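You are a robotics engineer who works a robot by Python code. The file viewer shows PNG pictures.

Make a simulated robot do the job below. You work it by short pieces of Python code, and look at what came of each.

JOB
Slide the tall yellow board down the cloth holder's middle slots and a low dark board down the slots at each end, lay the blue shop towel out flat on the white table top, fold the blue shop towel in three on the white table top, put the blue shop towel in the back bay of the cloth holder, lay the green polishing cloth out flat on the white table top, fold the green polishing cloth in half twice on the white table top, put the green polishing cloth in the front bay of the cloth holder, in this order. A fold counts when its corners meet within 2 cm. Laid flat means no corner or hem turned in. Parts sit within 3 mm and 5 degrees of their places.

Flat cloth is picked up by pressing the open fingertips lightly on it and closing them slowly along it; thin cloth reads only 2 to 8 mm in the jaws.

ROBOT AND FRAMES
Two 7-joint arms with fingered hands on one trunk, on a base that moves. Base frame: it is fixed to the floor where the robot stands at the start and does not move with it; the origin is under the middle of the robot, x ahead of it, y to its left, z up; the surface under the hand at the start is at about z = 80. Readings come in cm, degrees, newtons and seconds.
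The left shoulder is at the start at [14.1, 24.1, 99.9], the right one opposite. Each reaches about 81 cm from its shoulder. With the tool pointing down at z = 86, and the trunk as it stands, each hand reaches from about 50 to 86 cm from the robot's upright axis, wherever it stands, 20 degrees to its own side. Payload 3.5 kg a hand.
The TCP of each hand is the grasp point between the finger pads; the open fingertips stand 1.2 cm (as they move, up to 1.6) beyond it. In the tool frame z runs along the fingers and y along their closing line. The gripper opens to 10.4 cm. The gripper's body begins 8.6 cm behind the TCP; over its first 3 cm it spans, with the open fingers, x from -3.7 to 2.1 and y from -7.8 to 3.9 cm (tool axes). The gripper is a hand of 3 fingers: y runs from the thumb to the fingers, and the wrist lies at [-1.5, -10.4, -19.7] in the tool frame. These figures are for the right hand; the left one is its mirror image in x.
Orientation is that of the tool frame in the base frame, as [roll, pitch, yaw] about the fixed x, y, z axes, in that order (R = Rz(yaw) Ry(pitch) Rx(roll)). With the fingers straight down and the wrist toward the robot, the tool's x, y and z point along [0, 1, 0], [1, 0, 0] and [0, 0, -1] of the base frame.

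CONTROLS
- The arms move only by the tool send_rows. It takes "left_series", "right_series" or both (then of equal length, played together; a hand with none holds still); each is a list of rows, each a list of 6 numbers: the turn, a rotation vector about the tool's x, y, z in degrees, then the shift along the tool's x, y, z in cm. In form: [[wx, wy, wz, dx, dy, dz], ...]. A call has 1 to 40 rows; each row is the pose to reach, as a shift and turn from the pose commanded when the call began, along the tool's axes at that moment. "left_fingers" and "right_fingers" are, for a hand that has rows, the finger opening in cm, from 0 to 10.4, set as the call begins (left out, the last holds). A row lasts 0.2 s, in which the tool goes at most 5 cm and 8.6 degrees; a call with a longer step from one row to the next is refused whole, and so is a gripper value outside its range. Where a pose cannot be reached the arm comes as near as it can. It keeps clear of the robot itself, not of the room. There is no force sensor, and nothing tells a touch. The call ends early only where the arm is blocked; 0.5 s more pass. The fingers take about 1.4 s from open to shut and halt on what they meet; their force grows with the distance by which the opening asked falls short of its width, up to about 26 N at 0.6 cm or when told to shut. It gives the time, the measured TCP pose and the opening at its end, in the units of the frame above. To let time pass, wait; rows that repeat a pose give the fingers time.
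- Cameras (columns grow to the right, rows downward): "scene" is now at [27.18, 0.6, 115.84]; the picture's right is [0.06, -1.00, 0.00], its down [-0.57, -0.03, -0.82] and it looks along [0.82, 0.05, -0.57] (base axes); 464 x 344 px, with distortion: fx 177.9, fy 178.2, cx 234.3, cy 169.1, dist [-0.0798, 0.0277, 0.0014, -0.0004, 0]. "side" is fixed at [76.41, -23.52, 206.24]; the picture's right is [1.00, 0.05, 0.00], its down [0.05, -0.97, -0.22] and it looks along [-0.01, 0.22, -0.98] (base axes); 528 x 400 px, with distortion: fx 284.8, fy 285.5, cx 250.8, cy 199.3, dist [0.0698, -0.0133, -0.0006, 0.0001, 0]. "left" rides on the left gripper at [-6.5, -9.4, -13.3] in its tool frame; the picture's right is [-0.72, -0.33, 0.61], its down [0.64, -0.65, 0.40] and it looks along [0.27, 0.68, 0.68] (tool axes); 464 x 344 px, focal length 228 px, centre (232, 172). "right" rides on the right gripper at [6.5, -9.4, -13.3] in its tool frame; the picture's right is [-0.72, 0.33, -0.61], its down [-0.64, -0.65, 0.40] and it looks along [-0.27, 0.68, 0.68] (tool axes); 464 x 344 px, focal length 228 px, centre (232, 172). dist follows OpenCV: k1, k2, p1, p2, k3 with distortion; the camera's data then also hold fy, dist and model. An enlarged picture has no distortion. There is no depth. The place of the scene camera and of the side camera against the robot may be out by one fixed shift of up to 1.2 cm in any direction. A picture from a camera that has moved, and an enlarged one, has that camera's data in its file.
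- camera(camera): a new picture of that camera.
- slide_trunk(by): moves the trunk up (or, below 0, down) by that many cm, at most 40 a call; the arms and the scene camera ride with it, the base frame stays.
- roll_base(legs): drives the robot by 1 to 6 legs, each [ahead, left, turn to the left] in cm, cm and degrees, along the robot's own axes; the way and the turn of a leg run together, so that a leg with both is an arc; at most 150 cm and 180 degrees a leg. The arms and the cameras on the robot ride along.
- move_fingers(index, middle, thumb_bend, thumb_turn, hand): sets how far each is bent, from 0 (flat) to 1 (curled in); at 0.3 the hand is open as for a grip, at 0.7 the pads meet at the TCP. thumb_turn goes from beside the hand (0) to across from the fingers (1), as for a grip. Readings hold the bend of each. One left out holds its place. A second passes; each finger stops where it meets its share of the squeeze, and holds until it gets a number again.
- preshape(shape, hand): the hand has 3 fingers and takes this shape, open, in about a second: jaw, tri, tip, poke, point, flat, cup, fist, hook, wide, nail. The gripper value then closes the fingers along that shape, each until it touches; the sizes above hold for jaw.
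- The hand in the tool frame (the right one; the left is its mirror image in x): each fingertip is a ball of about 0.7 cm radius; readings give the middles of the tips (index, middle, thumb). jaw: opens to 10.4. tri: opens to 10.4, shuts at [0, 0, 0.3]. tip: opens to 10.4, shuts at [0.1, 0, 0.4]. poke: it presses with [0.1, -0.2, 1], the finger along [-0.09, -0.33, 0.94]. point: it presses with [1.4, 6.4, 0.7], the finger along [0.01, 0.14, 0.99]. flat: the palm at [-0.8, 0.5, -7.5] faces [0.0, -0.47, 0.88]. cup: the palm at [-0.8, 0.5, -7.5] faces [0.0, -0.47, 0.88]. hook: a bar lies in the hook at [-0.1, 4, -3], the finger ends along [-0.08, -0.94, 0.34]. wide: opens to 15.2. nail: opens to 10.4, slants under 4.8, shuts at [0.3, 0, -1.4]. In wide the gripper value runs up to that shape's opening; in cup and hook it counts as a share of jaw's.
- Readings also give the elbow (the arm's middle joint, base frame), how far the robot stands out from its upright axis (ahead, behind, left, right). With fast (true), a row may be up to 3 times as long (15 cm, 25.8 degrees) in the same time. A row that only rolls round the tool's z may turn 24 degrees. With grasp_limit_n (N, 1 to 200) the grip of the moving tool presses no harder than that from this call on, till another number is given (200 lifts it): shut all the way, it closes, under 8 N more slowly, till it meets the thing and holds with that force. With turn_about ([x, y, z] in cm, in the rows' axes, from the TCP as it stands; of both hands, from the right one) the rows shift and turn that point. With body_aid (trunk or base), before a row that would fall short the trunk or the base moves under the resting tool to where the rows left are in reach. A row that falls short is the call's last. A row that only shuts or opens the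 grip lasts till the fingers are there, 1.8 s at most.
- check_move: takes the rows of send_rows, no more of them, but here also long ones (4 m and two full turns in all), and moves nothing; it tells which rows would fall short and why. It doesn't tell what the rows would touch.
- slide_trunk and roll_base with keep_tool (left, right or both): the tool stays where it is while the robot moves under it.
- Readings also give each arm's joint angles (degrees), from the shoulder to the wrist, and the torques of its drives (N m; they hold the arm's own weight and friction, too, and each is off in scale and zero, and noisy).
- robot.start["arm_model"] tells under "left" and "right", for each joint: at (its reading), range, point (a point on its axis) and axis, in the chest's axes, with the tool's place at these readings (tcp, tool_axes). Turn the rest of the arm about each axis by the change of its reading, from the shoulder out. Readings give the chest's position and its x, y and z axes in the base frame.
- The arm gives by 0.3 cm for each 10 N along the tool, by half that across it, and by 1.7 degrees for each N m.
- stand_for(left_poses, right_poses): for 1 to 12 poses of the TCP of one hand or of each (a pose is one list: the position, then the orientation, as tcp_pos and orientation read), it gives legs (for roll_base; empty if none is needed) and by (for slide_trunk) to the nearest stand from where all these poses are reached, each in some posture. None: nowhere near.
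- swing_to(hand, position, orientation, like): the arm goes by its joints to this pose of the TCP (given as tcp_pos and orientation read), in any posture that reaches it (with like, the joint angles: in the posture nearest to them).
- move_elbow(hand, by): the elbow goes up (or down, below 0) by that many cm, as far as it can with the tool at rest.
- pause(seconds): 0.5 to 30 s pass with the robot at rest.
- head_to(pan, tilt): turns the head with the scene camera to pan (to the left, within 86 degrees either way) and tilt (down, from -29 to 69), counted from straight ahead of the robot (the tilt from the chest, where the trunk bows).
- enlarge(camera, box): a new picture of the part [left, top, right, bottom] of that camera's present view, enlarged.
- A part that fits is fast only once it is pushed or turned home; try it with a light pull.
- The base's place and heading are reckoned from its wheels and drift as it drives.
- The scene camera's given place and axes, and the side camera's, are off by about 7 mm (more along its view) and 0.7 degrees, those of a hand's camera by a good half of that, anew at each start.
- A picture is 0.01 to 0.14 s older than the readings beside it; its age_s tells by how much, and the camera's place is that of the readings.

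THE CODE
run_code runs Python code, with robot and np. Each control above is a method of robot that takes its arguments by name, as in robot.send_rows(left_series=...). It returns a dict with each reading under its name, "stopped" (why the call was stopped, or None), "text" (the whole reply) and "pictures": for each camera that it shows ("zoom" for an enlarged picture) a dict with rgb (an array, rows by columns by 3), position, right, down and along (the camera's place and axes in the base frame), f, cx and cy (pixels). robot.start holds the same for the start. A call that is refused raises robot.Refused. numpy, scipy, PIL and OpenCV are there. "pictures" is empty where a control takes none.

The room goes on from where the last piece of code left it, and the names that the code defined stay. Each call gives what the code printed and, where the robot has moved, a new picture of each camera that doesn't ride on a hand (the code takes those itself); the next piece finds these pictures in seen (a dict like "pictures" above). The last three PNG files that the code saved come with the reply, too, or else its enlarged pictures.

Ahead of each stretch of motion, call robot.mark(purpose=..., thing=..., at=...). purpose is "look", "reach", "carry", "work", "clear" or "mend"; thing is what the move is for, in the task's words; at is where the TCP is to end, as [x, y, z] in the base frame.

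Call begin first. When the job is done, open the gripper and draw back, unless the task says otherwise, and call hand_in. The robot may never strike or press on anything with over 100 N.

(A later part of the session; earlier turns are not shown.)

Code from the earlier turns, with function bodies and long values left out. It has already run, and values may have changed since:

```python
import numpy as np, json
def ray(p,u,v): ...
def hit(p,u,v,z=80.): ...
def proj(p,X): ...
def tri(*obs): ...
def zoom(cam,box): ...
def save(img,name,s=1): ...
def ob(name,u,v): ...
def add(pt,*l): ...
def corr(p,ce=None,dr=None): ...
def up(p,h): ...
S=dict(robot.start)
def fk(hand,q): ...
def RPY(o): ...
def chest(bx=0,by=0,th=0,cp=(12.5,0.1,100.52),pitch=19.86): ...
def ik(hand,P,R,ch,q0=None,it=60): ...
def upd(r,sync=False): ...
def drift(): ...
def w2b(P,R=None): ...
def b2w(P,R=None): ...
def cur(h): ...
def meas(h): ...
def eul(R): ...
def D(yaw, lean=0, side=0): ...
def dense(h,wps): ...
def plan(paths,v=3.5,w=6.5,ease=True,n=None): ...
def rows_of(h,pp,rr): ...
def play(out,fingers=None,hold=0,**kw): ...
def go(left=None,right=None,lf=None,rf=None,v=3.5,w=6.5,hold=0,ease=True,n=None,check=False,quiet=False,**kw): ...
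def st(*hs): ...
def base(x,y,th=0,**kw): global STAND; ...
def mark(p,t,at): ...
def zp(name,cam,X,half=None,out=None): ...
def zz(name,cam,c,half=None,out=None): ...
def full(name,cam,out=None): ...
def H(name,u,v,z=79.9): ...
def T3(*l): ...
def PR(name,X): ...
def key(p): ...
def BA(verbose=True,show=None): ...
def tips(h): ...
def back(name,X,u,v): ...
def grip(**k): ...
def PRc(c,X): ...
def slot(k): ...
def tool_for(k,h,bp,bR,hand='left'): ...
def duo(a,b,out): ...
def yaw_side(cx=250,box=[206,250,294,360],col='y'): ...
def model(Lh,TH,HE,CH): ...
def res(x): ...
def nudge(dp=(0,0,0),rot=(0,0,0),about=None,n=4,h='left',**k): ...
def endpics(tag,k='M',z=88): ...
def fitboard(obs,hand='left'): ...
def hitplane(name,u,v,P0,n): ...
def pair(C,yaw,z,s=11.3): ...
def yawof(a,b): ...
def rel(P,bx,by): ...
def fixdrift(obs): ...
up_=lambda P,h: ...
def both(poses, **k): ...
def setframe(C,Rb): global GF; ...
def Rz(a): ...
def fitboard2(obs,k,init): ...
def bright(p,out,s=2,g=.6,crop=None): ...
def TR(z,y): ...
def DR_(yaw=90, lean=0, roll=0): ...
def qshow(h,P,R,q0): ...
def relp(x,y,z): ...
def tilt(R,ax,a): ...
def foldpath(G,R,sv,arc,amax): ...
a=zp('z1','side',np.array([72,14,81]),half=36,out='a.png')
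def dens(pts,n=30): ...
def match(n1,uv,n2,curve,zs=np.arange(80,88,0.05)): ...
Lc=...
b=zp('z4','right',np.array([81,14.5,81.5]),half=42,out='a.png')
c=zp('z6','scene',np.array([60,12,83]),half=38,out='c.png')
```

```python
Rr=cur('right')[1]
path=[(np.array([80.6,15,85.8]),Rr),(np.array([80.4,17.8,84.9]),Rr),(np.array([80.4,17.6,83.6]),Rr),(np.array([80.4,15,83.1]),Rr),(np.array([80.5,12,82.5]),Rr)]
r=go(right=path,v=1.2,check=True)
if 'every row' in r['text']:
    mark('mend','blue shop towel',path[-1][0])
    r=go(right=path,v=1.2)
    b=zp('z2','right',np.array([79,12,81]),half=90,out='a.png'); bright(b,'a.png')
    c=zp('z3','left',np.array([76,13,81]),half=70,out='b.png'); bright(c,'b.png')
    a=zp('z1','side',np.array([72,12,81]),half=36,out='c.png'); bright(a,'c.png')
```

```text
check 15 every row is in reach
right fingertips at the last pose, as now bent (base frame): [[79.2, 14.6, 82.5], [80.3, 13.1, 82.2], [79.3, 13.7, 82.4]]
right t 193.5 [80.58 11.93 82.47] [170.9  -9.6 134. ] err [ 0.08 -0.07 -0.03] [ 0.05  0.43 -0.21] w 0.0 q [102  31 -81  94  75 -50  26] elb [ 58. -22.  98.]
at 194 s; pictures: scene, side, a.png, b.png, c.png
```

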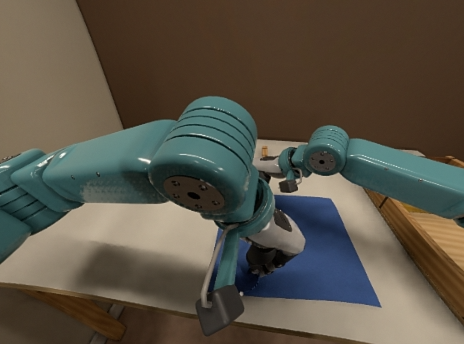

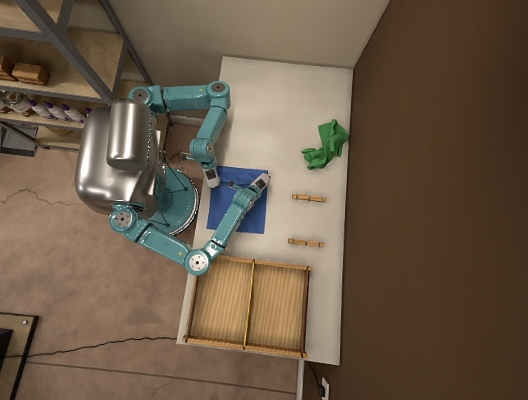

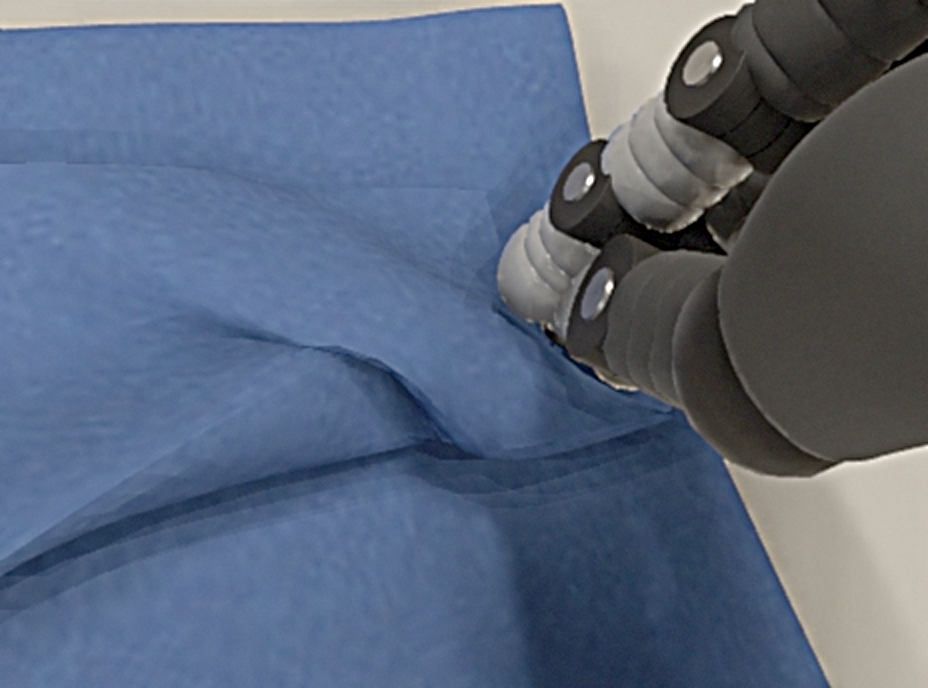

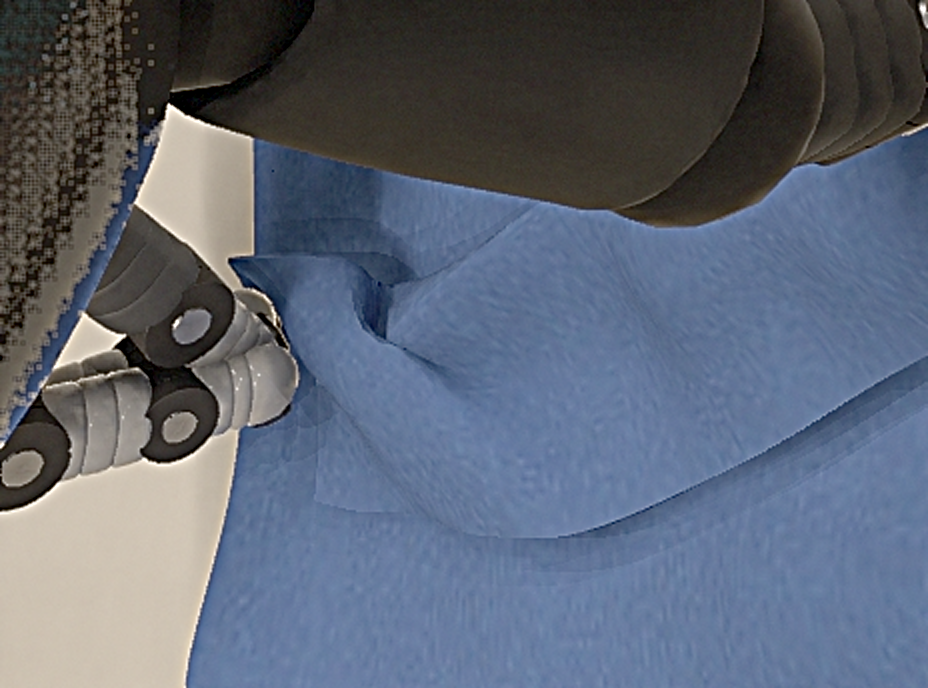

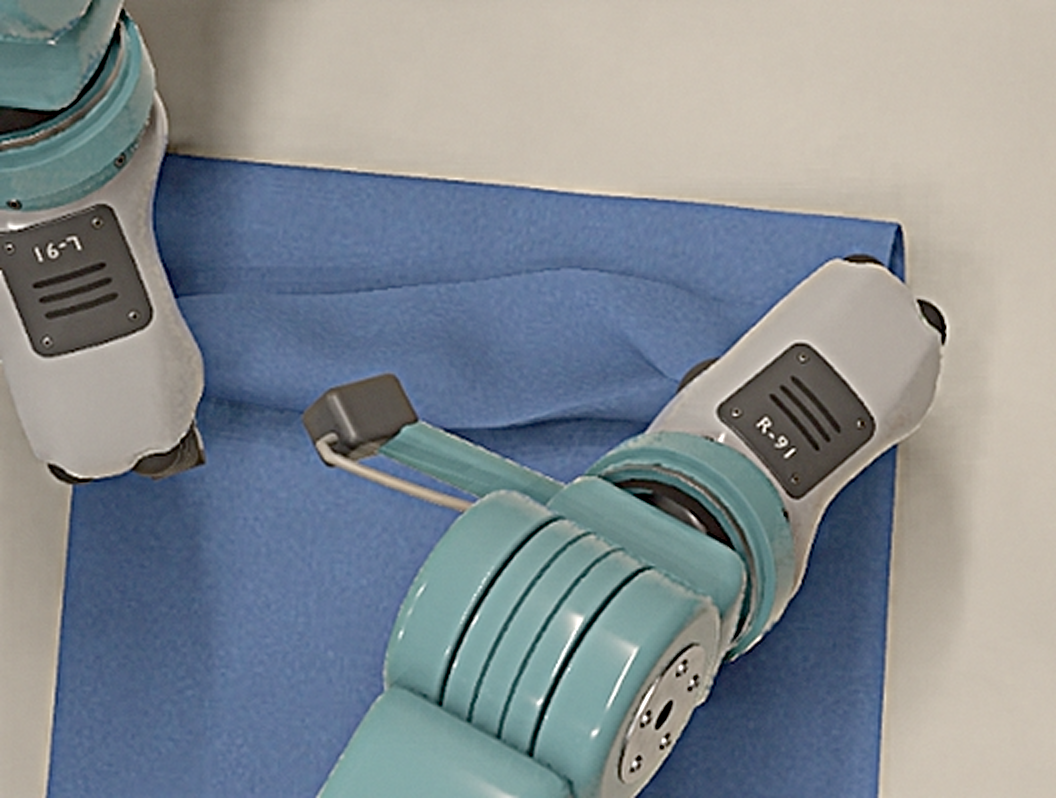

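```python
print('corner',T3(('z2',487,190),('z3',316,502)))
print('side edge',T3(('z2',495,308),('z3',315,380)))
print('crease end',T3(('z2',672,410),('z3',230,262)))
print('kink',T3(('z2',450,445),('z3',385,287)), T3(('z2',310,347),('z3',405,350)))
Lc=[(928,355),(800,430),(680,490),(580,532),(500,538),(430,520),(380,512),(316,502)]
for uv in [(180,296),(300,293),(400,288),(490,275),(570,267),(640,280),(700,300)]: print(uv,match('z1',uv,'z3',Lc,zs=np.arange(80,85,0.05)))
Rc=[(0,162),(150,168),(250,180),(350,187),(487,190)]
for uv in [(570,267),(640,280),(700,300)]: print(uv,match('z1',uv,'z2',Rc,zs=np.arange(80,85,0.05)))
for uv in [(0,162),(100,165),(250,180),(350,187)]: print(uv,match('z2',uv,'z3',Lc,zs=np.arange(80,84,0.05)))
print(tips('right'))
b=zp('z4','right',np.array([77.5,14,81.2]),half=55,out='a.png'); bright(b,'a.png')
c=zp('z5','left',np.array([77.5,14,81.2]),half=36,out='b.png'); bright(c,'b.png')
```

```text
corner (array([81.31, 14.99, 80.44]), [0.2913825935033721, 0.291382593503373])
side edge (array([79.95, 12.7 , 81.2 ]), [0.3671710621396732, 0.36717106213967715])
crease end (array([81.41, 10.15, 82.13]), [0.303411289118192, 0.303411289118193])
kink (array([78.92, 11.19, 80.25]), [0.374586717873471, 0.3745867178734646]) (array([76.68, 12.63, 81.49]), [0.3209256492880638, 0.3209256492880666])
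(180, 296) (array([61.32, 13.44, 84.95]), np.float64(135.4))
(300, 293) (array([64.63, 14.7 , 81.8 ]), np.float64(6.7))
(400, 288) (array([67.65, 15.34, 80.75]), np.float64(1.2))
(490, 275) (array([70.45, 15.92, 80.7 ]), np.float64(1.1))
(570, 267) (array([72.95, 16.33, 80.65]), np.float64(0.6))
(640, 280) (array([75.16, 16.22, 80.  ]), np.float64(15.8))
(700, 300) (array([77.08, 14.61, 83.3 ]), np.float64(30.7))
(570, 267) (array([72.99, 15.94, 81.85]), np.float64(51.5))
(640, 280) (array([75.16, 16.2 , 80.05]), np.float64(0.7))
(700, 300) (array([77.08, 15.56, 80.3 ]), np.float64(0.6))
(0, 162) (array([73.82, 16.42, 80.1 ]), np.float64(0.9))
(100, 165) (array([75.13, 16.26, 80.  ]), np.float64(13.1))
(250, 180) (array([77.24, 15.71, 80.  ]), np.float64(30.0))
(350, 187) (array([78.84, 15.35, 80.  ]), np.float64(28.6))
[[80.   12.39 82.3 ]
 [81.31 11.25 82.02]
 [80.69 11.7  82.39]]
at 194 s; pictures: a.png, b.png
```

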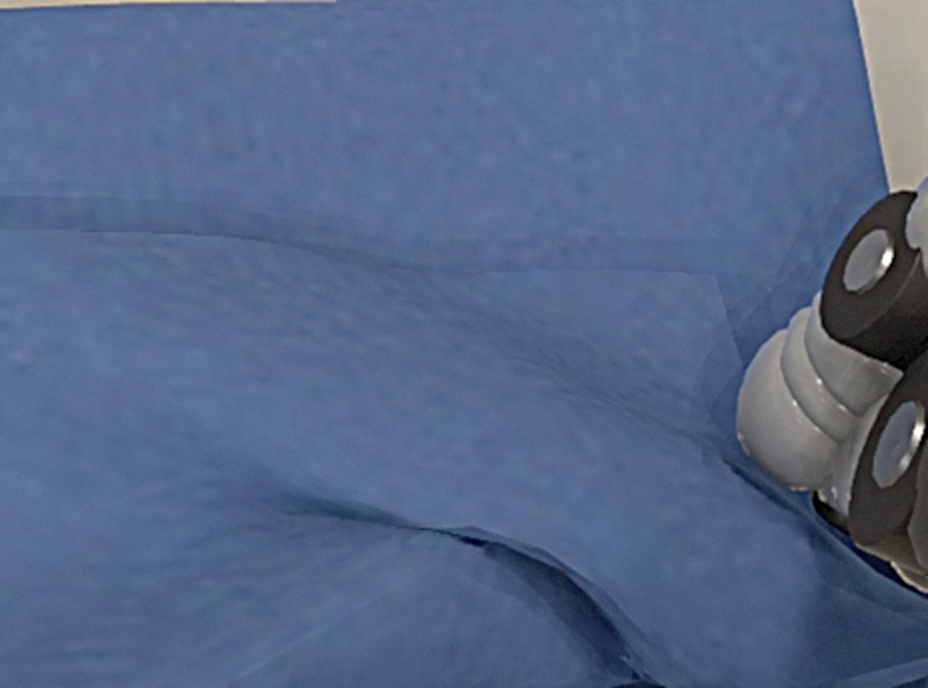

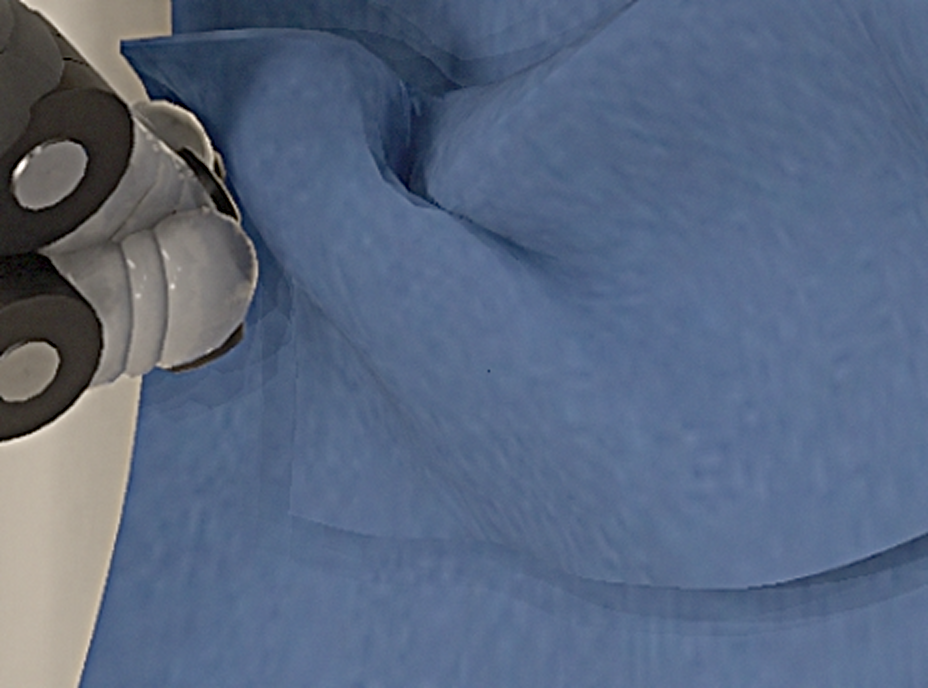

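```python
Lc=[(570,578),(480,500),(400,410),(330,320),(290,275),(250,235),(232,170)]
for uv in [(300,250),(400,280),(500,335),(600,390),(730,460)]: print(uv,match('z4',uv,'z5',Lc,zs=np.arange(80,84,0.05)), H('z4',*uv,81.5).round(1))
for z in (80.4,80.7,81): print(z,H('z4',715,275,z).round(2),H('z5',290,513,z).round(2), H('z4',440,270,z).round(2),H('z4',745,380,z).round(2))
print(T3(('z4',715,275),('z5',290,513)))
# calibration check with the far crease end and the side camera
print(T3(('z1',897,223),('z2',563,4)), T3(('z2',563,4),('z3',186,686)))
print(T3(('z1',678,381),('z2',310,347),('z3',405,350)))
```

```text
(300, 250) (array([74.93, 13.64, 83.95]), np.float64(36.4)) [76.2 15.  81.5]
(400, 280) (array([75.57, 13.3 , 83.95]), np.float64(21.2)) [77.  14.6 81.5]
(500, 335) (array([76.17, 12.75, 83.95]), np.float64(29.5)) [77.7 13.9 81.5]
(600, 390) (array([76.78, 12.18, 83.95]), np.float64(10.8)) [78.4 13.2 81.5]
(730, 460) (array([78.43, 11.82, 82.85]), np.float64(27.7)) [79.4 12.3 81.5]
80.4 [81.01 14.71 80.4 ] [81.79 15.15 80.4 ] [78.01 15.21 80.4 ] [80.82 13.49 80.4 ]
80.7 [80.78 14.56 80.7 ] [81.33 15.14 80.7 ] [77.83 15.05 80.7 ] [80.58 13.36 80.7 ]
81 [80.54 14.42 81.  ] [80.86 15.13 81.  ] [77.65 14.89 81.  ] [80.35 13.24 81.  ]
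(array([81.19, 14.95, 80.52]), [0.2996445233291361, 0.29964452332912983])
(array([83.18, 17.66, 82.02]), [0.17387980982362175, 0.17387980982362294]) (array([83.54, 17.77, 81.95]), [0.22842789802837785, 0.2284278980283769])
(array([76.57, 12.57, 81.59]), [0.08864206863855326, 0.2810416973038809, 0.36629056125610854])
at 194 s; pictures: none, as the robot has not moved
```

```python
P0,R0=cur('right')
for yaw in (92,100,110,120):
    R=D(yaw); yv=R[:,1]
    F=np.array([79.85,13.55,81.3])
    G=F-yv*2.4+R[:,0]*0.25
    r=go(right=[(up_(P0,2.2)+[-0.5,0.5,0],R0),(up_(G,3.5),R),(G,R)],v=2,check=True)
    print(yaw,G.round(2))
```

```text
check 12 every row is in reach
right fingertips at the last pose, as now bent (base frame): [[76.4, 16.3, 81.1], [76.6, 14.5, 81.1], [76.6, 15.4, 81.4]]
92 [77.44 13.72 81.3 ]
check 11 every row is in reach
right fingertips at the last pose, as now bent (base frame): [[76.3, 15.9, 81.1], [76.8, 14.2, 81.1], [76.6, 15.1, 81.4]]
100 [77.44 13.38 81.3 ]
check 9 every row is in reach
right fingertips at the last pose, as now bent (base frame): [[76.3, 15.5, 81.1], [77.0, 13.8, 81.1], [76.7, 14.7, 81.4]]
110 [77.51 12.96 81.3 ]
check 7 every row is in reach
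right fingertips at the last pose, as now bent (base frame): [[76.3, 15.0, 81.1], [77.3, 13.5, 81.1], [76.9, 14.3, 81.4]]
120 [77.65 12.57 81.3 ]
at 194 s; pictures: scene, side
```

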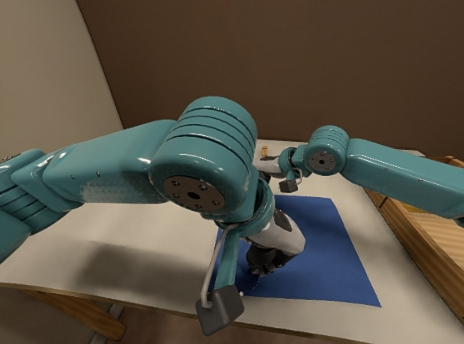

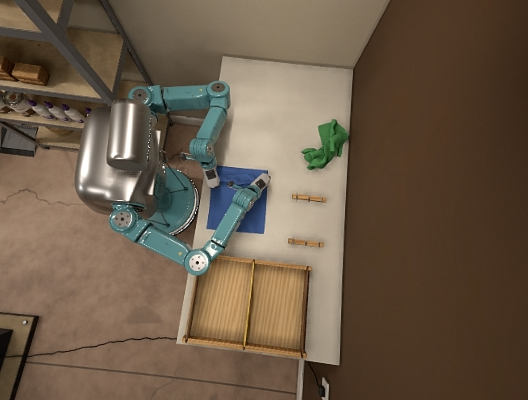

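```python
from scipy.spatial.transform import Rotation as Rot
def rot(ax,deg): return Rot.from_rotvec(np.radians(deg)*np.array(ax,float)/np.linalg.norm(ax)).as_matrix()
PL0,RL0=cur('left')
RL1=rot([0,1,0],-15)@D(20)
print(RL1[:,2])
R2=D(105); F=np.array([79.85,13.55,81.3]); G2=F-R2[:,1]*2.4+R2[:,0]*0.25
def slerp(Ra,Rb,t): return Rot.from_rotvec(Rot.from_matrix(Rb@Ra.T).as_rotvec()*t).as_matrix()@Ra
PL1=PL0+[0.3,0.2,0]
L=[(PL0,slerp(RL0,RL1,0.5)),(PL1,RL1)]
Rp=[(up_(P0,2.4)+[-0.6,0.6,0],slerp(R0,R2,0.2)),(up_(G2,2.8),R2)]
r=go(left=L,right=Rp,v=1.5,w=4,check=True)
if 'every row' in r['text']:
    mark('mend','blue shop towel',up_(G2,2.8))
    r=go(left=L,right=Rp,v=1.5,w=4,rf=3.4)
    b=zp('z2','right',np.array([78,13.5,81]),half=60,out='a.png'); bright(b,'a.png')
    c=zp('z3','left',np.array([76,13,81]),half=60,out='b.png'); bright(c,'b.png')
    a=zp('z1','side',np.array([70,12,88]),half=40,out='c.png')
    print(tips('right'))
```

```text
[ 0.26 -0.   -0.97]
check 11 every row is in reach
left fingertips at the last pose, as now bent (base frame): [[59.3, 11.9, 85.4], [60.5, 12.9, 85.9], [59.6, 12.9, 85.7]]
right fingertips at the last pose, as now bent (base frame): [[76.3, 15.7, 83.9], [76.9, 14.0, 83.9], [76.6, 14.9, 84.2]]
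left t 196.7 [60.55 10.89 86.01] [174.9 -14.   20.9] err [ 0.17 -0.17 -0.04] [0.1  0.12 0.29] w 0.0 q [100  24 -71 136  58 -81  34] elb [59. 49. 96.]
right t 196.7 [77.41 13.27 84.22] [180.    0.1 105. ] err [-0.06  0.1   0.12] [-0.1  -0.03  0.  ] w 3.29 q [113  19 -87 101  60 -79  69] elb [ 61. -16. 102.]
[[79.54 14.43 83.84]
 [80.02 12.84 83.84]
 [74.97 12.59 83.89]]
at 197 s; pictures: scene, side, a.png, b.png, c.png
```

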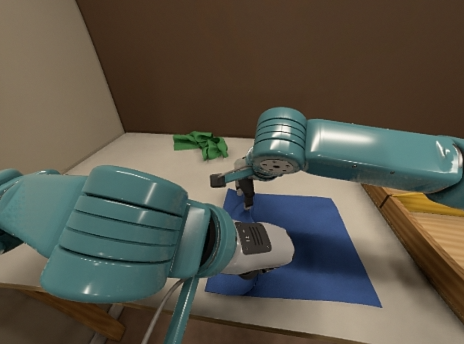

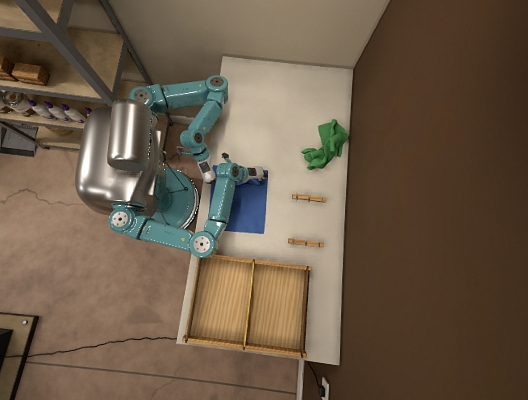

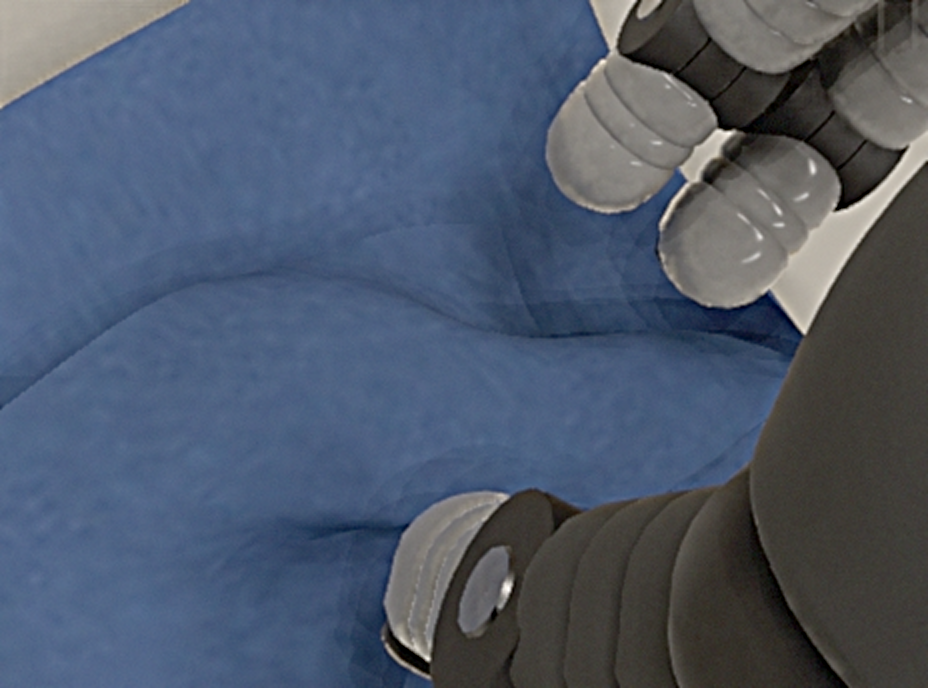

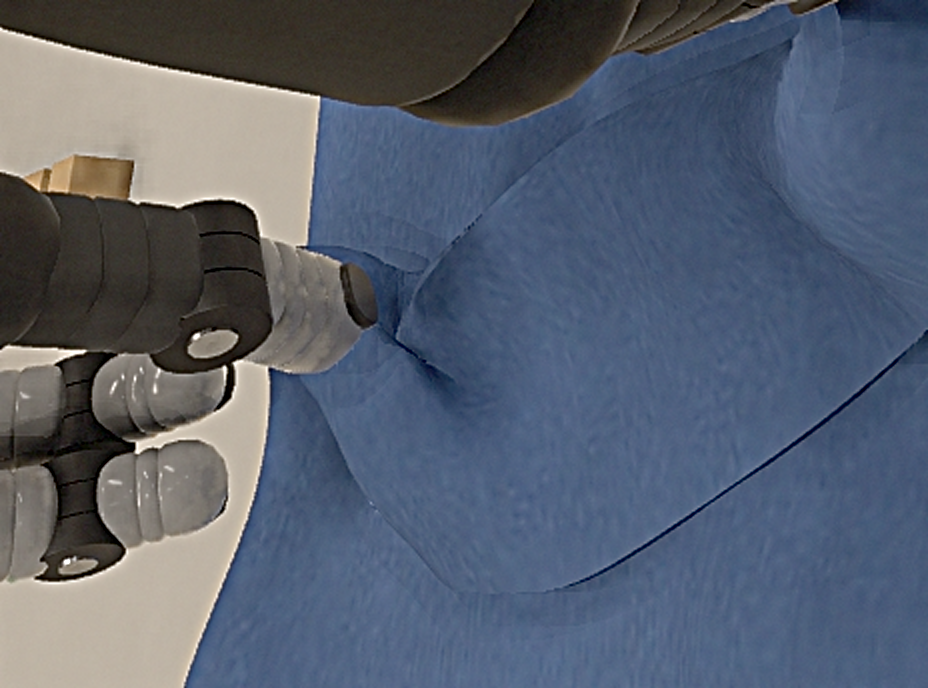

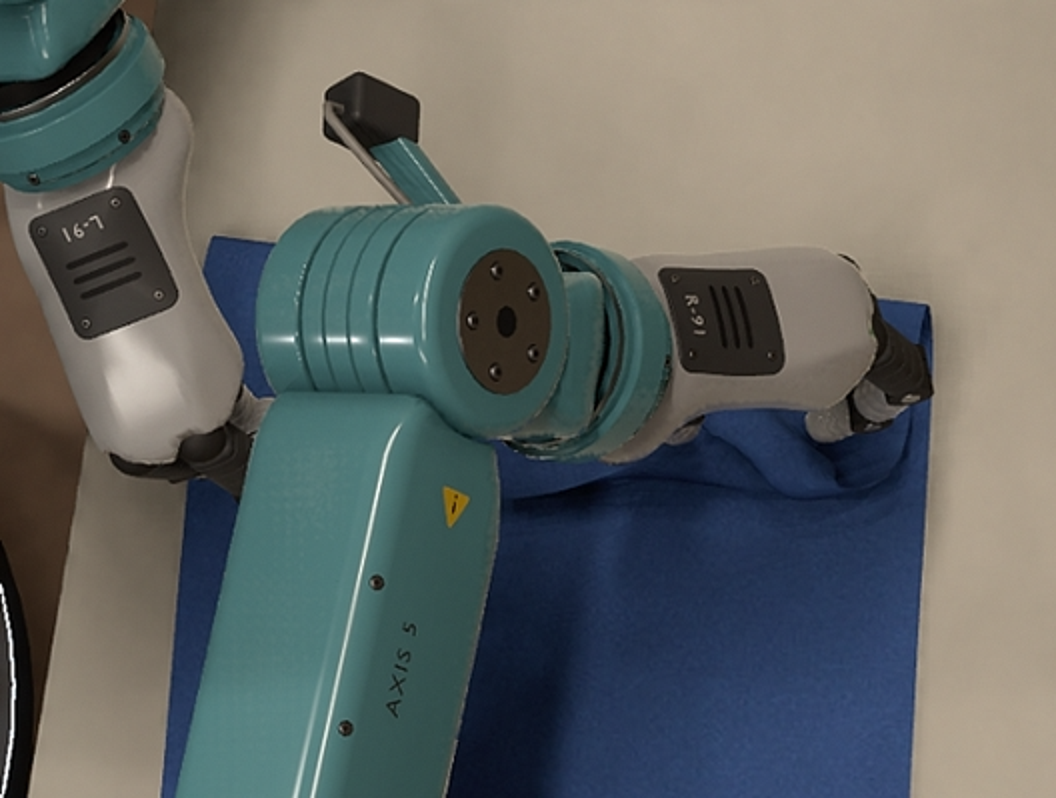

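```python
import cv2
from PIL import Image
def enh(p,out,pts=(),name=None):
    im=p['rgb'].astype(np.float32); b=im[...,2]
    m=(im[...,2]>im[...,0]*1.3)|(im[...,1]>im[...,0]*1.3)
    g=im.sum(2); g=cv2.GaussianBlur(g,(0,0),0.8)
    lo,hi=np.percentile(g[m],[1,99.5]); o=np.clip((g-lo)/(hi-lo),0,1)*255
    o=np.repeat(o[...,None],3,2); o[~m]=im[~m]*0.8+[30,0,0]
    o=cv2.resize(np.clip(o,0,255).astype(np.uint8),None,fx=2,fy=2,interpolation=cv2.INTER_CUBIC)
    for X in pts:
        u,v=np.array(PR(name,np.array(X,float)))[:2]; cv2.circle(o,(int(u),int(v)),5,(255,0,0),-1)
    Image.fromarray(o).save(out)
b=zp('z2','right',np.array([78.5,13.8,81]),half=38,out='a.png')
T=tips('right').copy(); T[:,2]=80.7
enh(b,'a.png',T,'z2')
a=zp('z4','scene',np.array([78.5,13.8,81]),half=20,out='b.png'); enh(a,'b.png',T,'z4')
```

```text
Traceback (most recent call last):
  File "code107", line 15, in <module>
    enh(b,'a.png',T,'z2')
    ~~~^^^^^^^^^^^^^^^^^^
  File "code107", line 11, in enh
    u,v=np.array(PR(name,np.array(X,float)))[:2]; cv2.circle(o,(int(u),int(v)),5,(255,0,0),-1)
    ^^^
ValueError: not enough values to unpack (expected 2, got 1)
at 197 s; pictures: a.png
```

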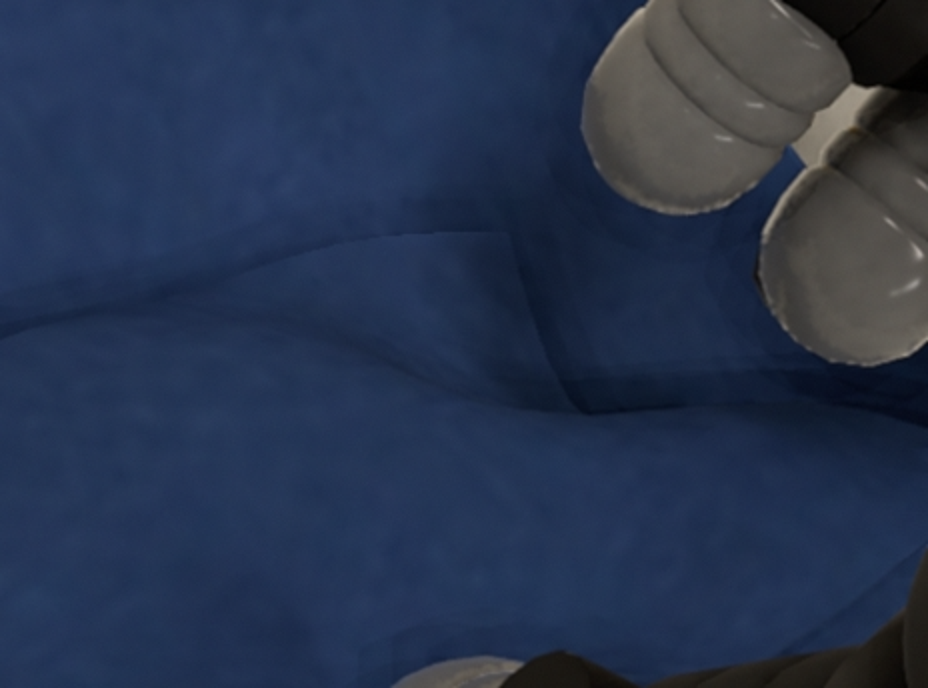

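```python
def enh(p,out,pts=(),name=None):
    im=p['rgb'].astype(np.float32)
    m=(im[...,2]>im[...,0]*1.3)|(im[...,1]>im[...,0]*1.3)
    g=im.sum(2); g=cv2.GaussianBlur(g,(0,0),0.7)
    lo,hi=np.percentile(g[m],[1,99.5]); o=np.clip((g-lo)/(hi-lo),0,1)*255
    o=np.repeat(o[...,None],3,2); o[~m]=im[~m]*0.8+[30,0,0]
    o=cv2.resize(np.clip(o,0,255).astype(np.uint8),None,fx=2,fy=2,interpolation=cv2.INTER_CUBIC)
    for X in pts:
        u,v=np.array(PR(name,np.array(X,float))).ravel()[:2]; cv2.circle(o,(int(u),int(v)),5,(255,0,0),-1)
    Image.fromarray(o).save(out)
enh(b,'a.png',T,'z2')
for z in (80.5,80.8,81.1): print(z,[H('z2',*uv,z).round(2) for uv in [(510,235),(350,240),(200,295),(585,412)]])
print(T3(('z2',510,235),('z4',0,0)) if False else '')
a=zp('z6','scene',np.array([78.5,13.8,81]),half=20,out='b.png'); enh(a,'b.png',T,'z6')
```

```text
80.5 [array([79.83, 14.05, 80.5 ]), array([78.63, 14.88, 80.5 ]), array([77.35, 15.33, 80.5 ]), array([79.34, 12.66, 80.5 ])]
80.8 [array([79.59, 14.1 , 80.8 ]), array([78.42, 14.92, 80.8 ]), array([77.15, 15.37, 80.8 ]), array([79.11, 12.74, 80.8 ])]
81.1 [array([79.36, 14.16, 81.1 ]), array([78.2 , 14.97, 81.1 ]), array([76.96, 15.4 , 81.1 ]), array([78.88, 12.83, 81.1 ])]
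at 197 s; pictures: a.png, b.png
```

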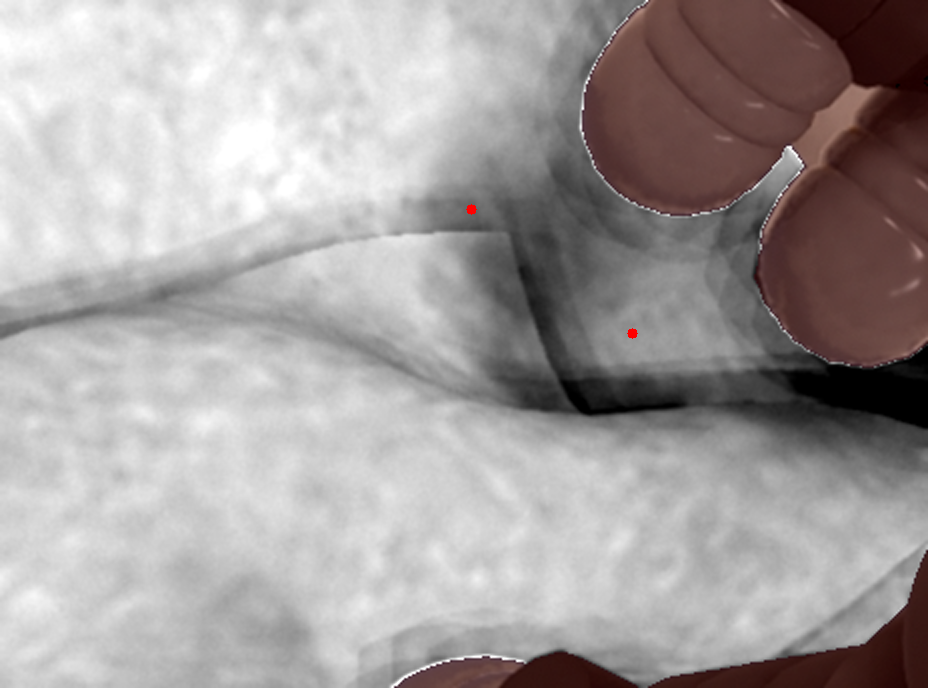

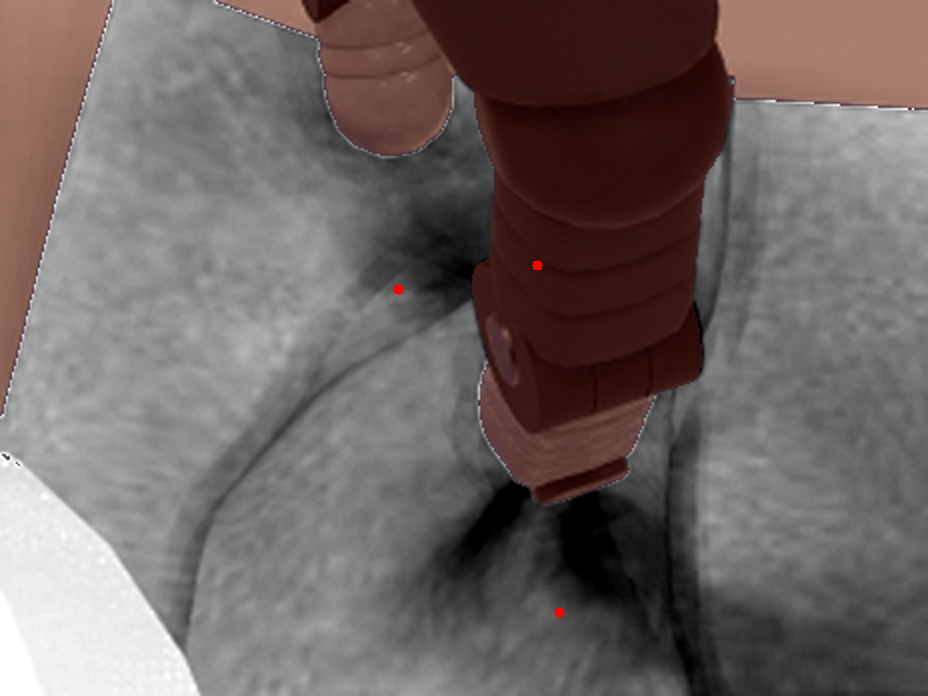

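```python
print(H('z1',258,330,102).round(1),H('z1',245,470,102).round(1),H('z1',243,365,95).round(1),H('z1',225,440,92).round(1))
G2=np.array([76.95,13.5,81.4])
mark('mend','blue shop towel',G2)
r=go(right=[(up_(G2,1.2),R2),(G2,R2)],v=0.8,rf=3.0)
print(r['stopped'],tips('right'))
b=zp('z2','right',np.array([77.5,13.8,81]),half=45,out='a.png'); enh(b,'a.png')
if not r['stopped']:
    grip(right=0,lim=7.5,n=5)
    print(S['right_fingertips'])
    b=zp('z3','right',np.array([77.5,13.8,81]),half=45,out='b.png'); enh(b,'b.png')
    c=zp('z4','left',np.array([77,13,81]),half=40,out='c.png'); enh(c,'c.png')
```

```text
[ 62.8   9.4 102. ] [ 62.8   5.2 102. ] [61.5 10.5 95. ] [60.7  8.9 92. ]
right t 198.2 [77.01 13.53 81.49] [180.    0.1 105. ] err [0.06 0.03 0.09] [-0.1  -0.03  0.  ] w 3.13 q [110  19 -89 102  56 -78  71] elb [ 61. -16. 101.]
None [[79.01 14.69 81.08]
 [79.42 13.12 81.07]
 [74.76 12.93 81.26]]
grip {'right': (0.0, [[0.74, 0.48, 0.53], [-1.16, 0.49, 0.51], [0.11, -1.09, 0.49]])}
[[0.74, 0.48, 0.53], [-1.16, 0.49, 0.51], [0.11, -1.09, 0.49]]
at 201 s; pictures: scene, side, a.png, b.png, c.png
```

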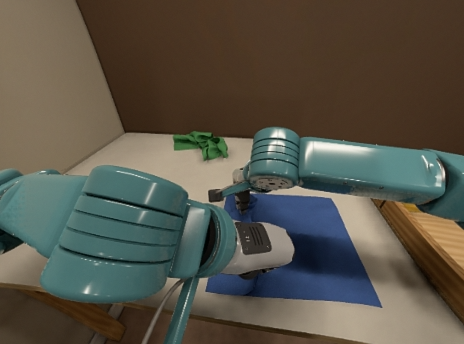

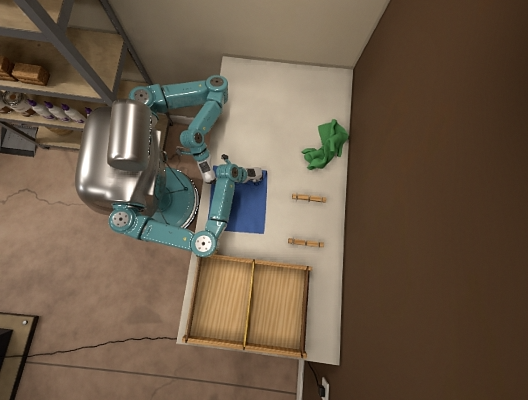

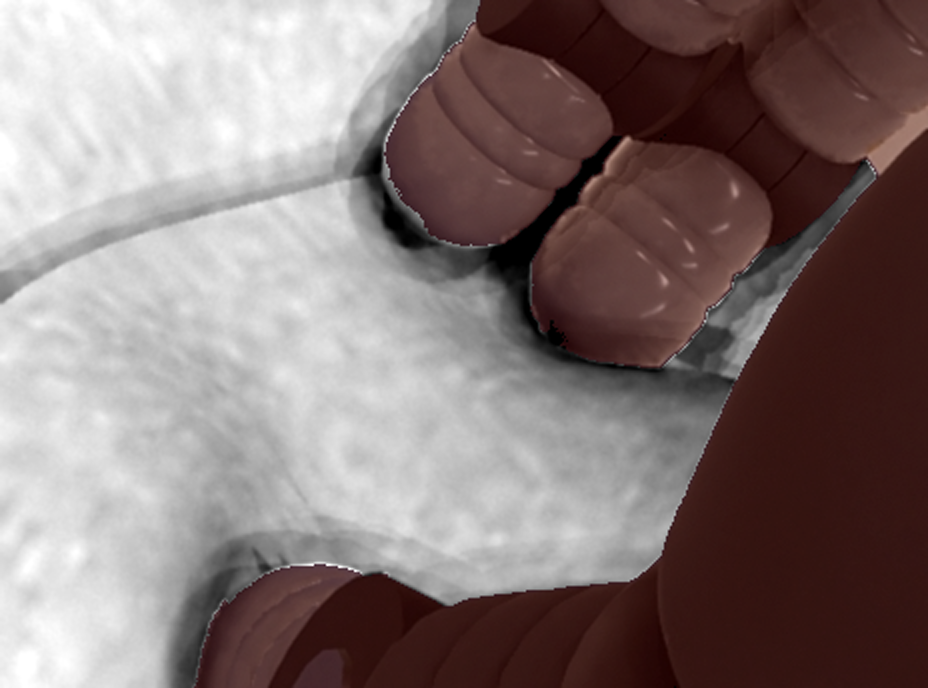

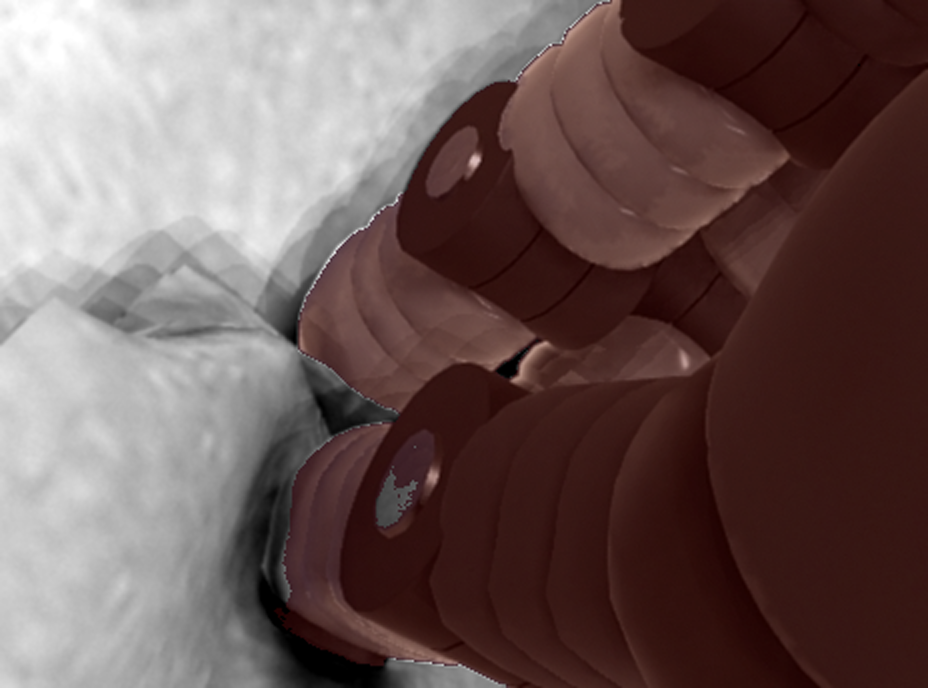

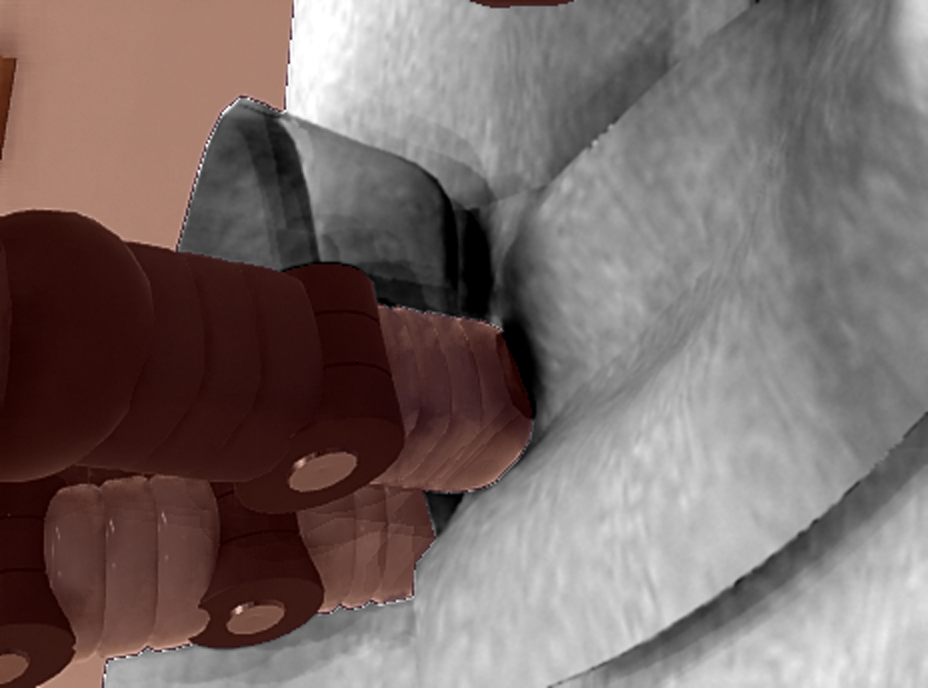

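```python
mark('mend','blue shop towel',G2+[1.2,-0.5,4.6])
r=go(right=[(G2+[0,0,1.2],R2),(G2+[1.2,-0.5,4.6],R2)],v=0.7,rf=0,grasp_limit_n=22)
print(r['stopped'],S['right_fingertips'])
b=zp('z2','right',np.array([77.5,13,83]),half=100,out='a.png'); bright(b,'a.png')
c=zp('z3','left',np.array([74,13,83]),half=80,out='b.png'); bright(c,'b.png')
a=zp('z1','side',np.array([72,12,83]),half=38,out='c.png'); bright(a,'c.png')
```

```text
right t 202.7 [78.15 13.07 86.26] [-179.7    0.1  104.8] err [0.   0.07 0.26] [-0.17  0.26 -0.2 ] w 0.0 q [114  19 -85  98  62 -80  66] elb [ 60. -16. 103.]
None [[0.48, 0.64, 0.47], [-1.06, 0.3, 0.45], [0.03, -0.83, 0.41]]
at 203 s; pictures: scene, side, a.png, b.png, c.png
```

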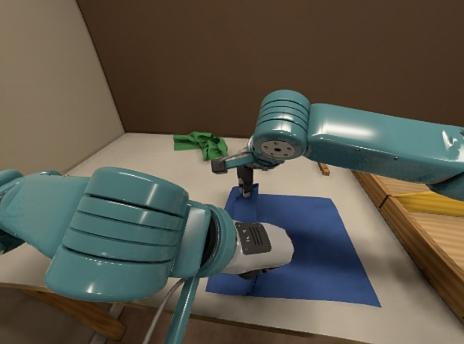

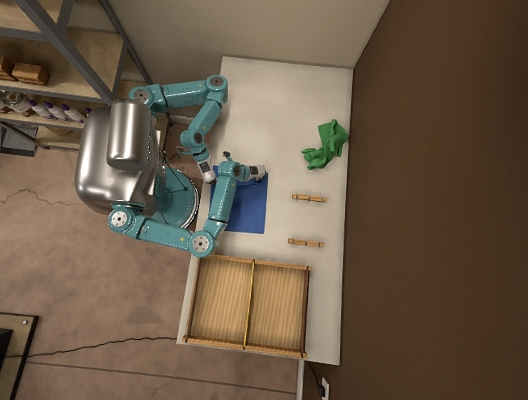

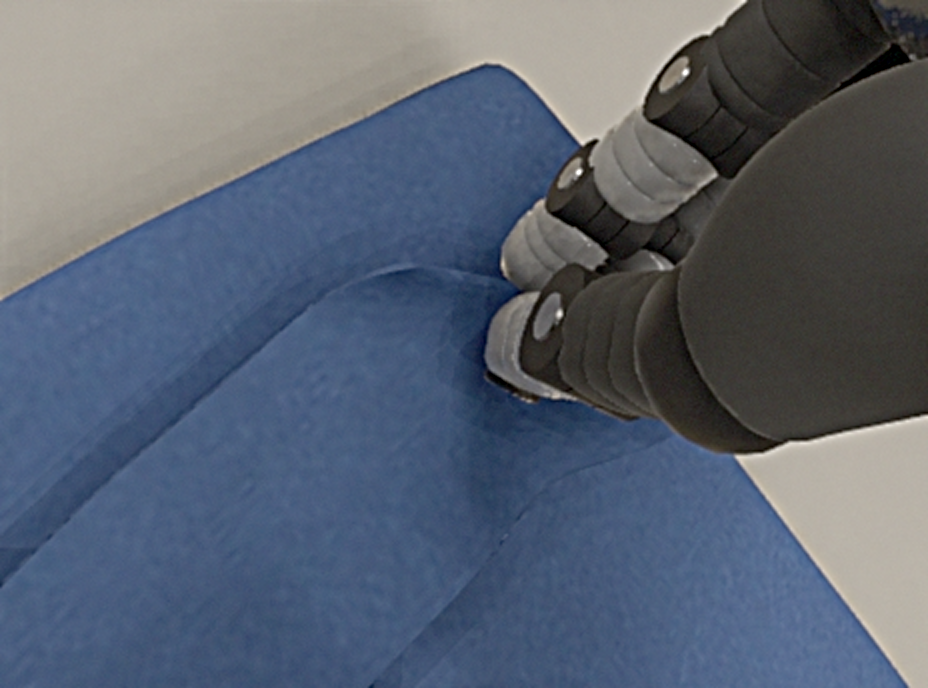

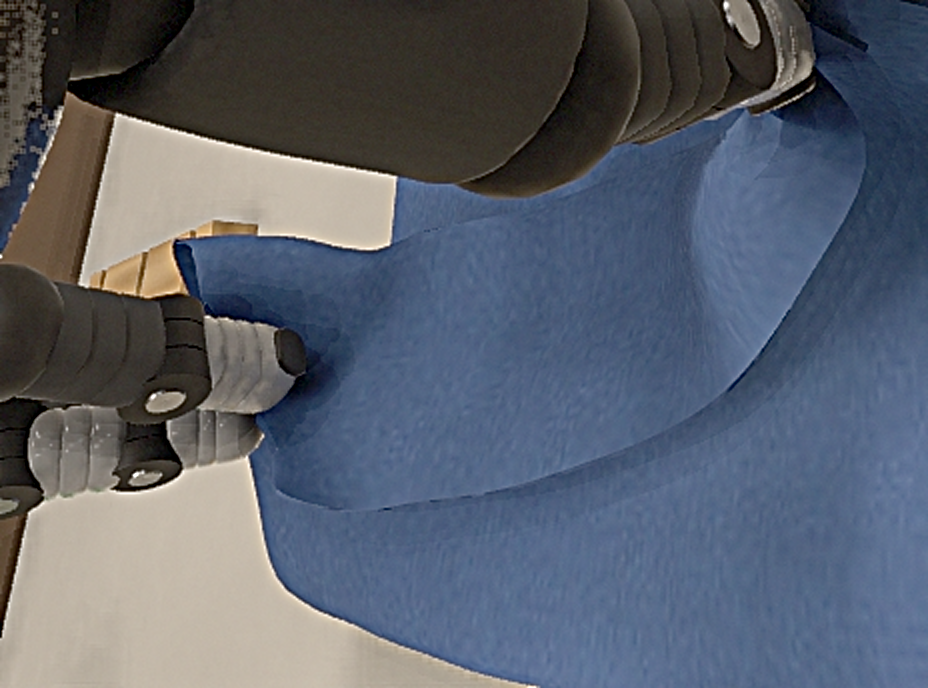

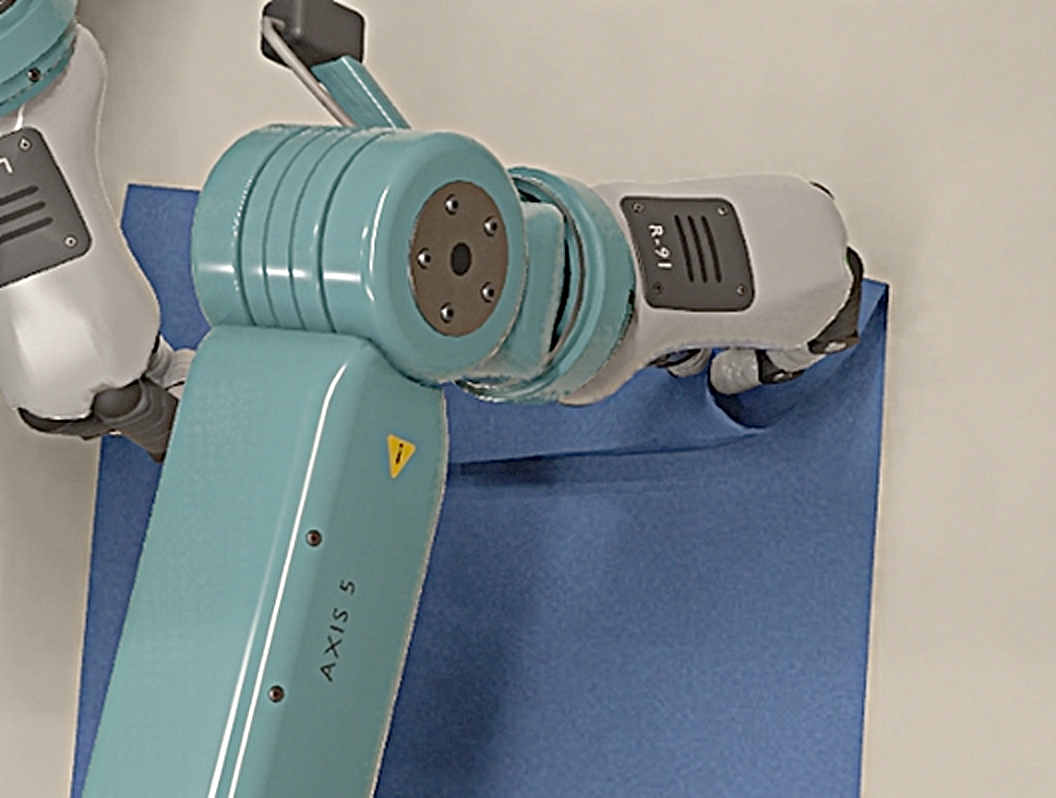

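```python
print(T3(('z1',885,287),('z2',497,65),('z3',280,585)))
print(T3(('z1',770,430),('z3',178,243)))
b=zp('z4','right',np.array([78,13.5,85]),half=60,out='a.png'); enh(b,'a.png')
c=zp('z5','scene',np.array([78,13,84]),half=22,out='b.png'); enh(c,'b.png')
a=zp('z6','side',np.array([79,12,84]),half=18,out='c.png'); enh(a,'c.png')
```

```text
(array([83.25, 16.6 , 82.48]), [0.14791560836711962, 0.28808610687784164, 0.25556803295955877])
(array([79.73, 10.17, 87.27]), [0.06945545578794965, 0.0694554557879327])
at 203 s; pictures: a.png, b.png, c.png
```

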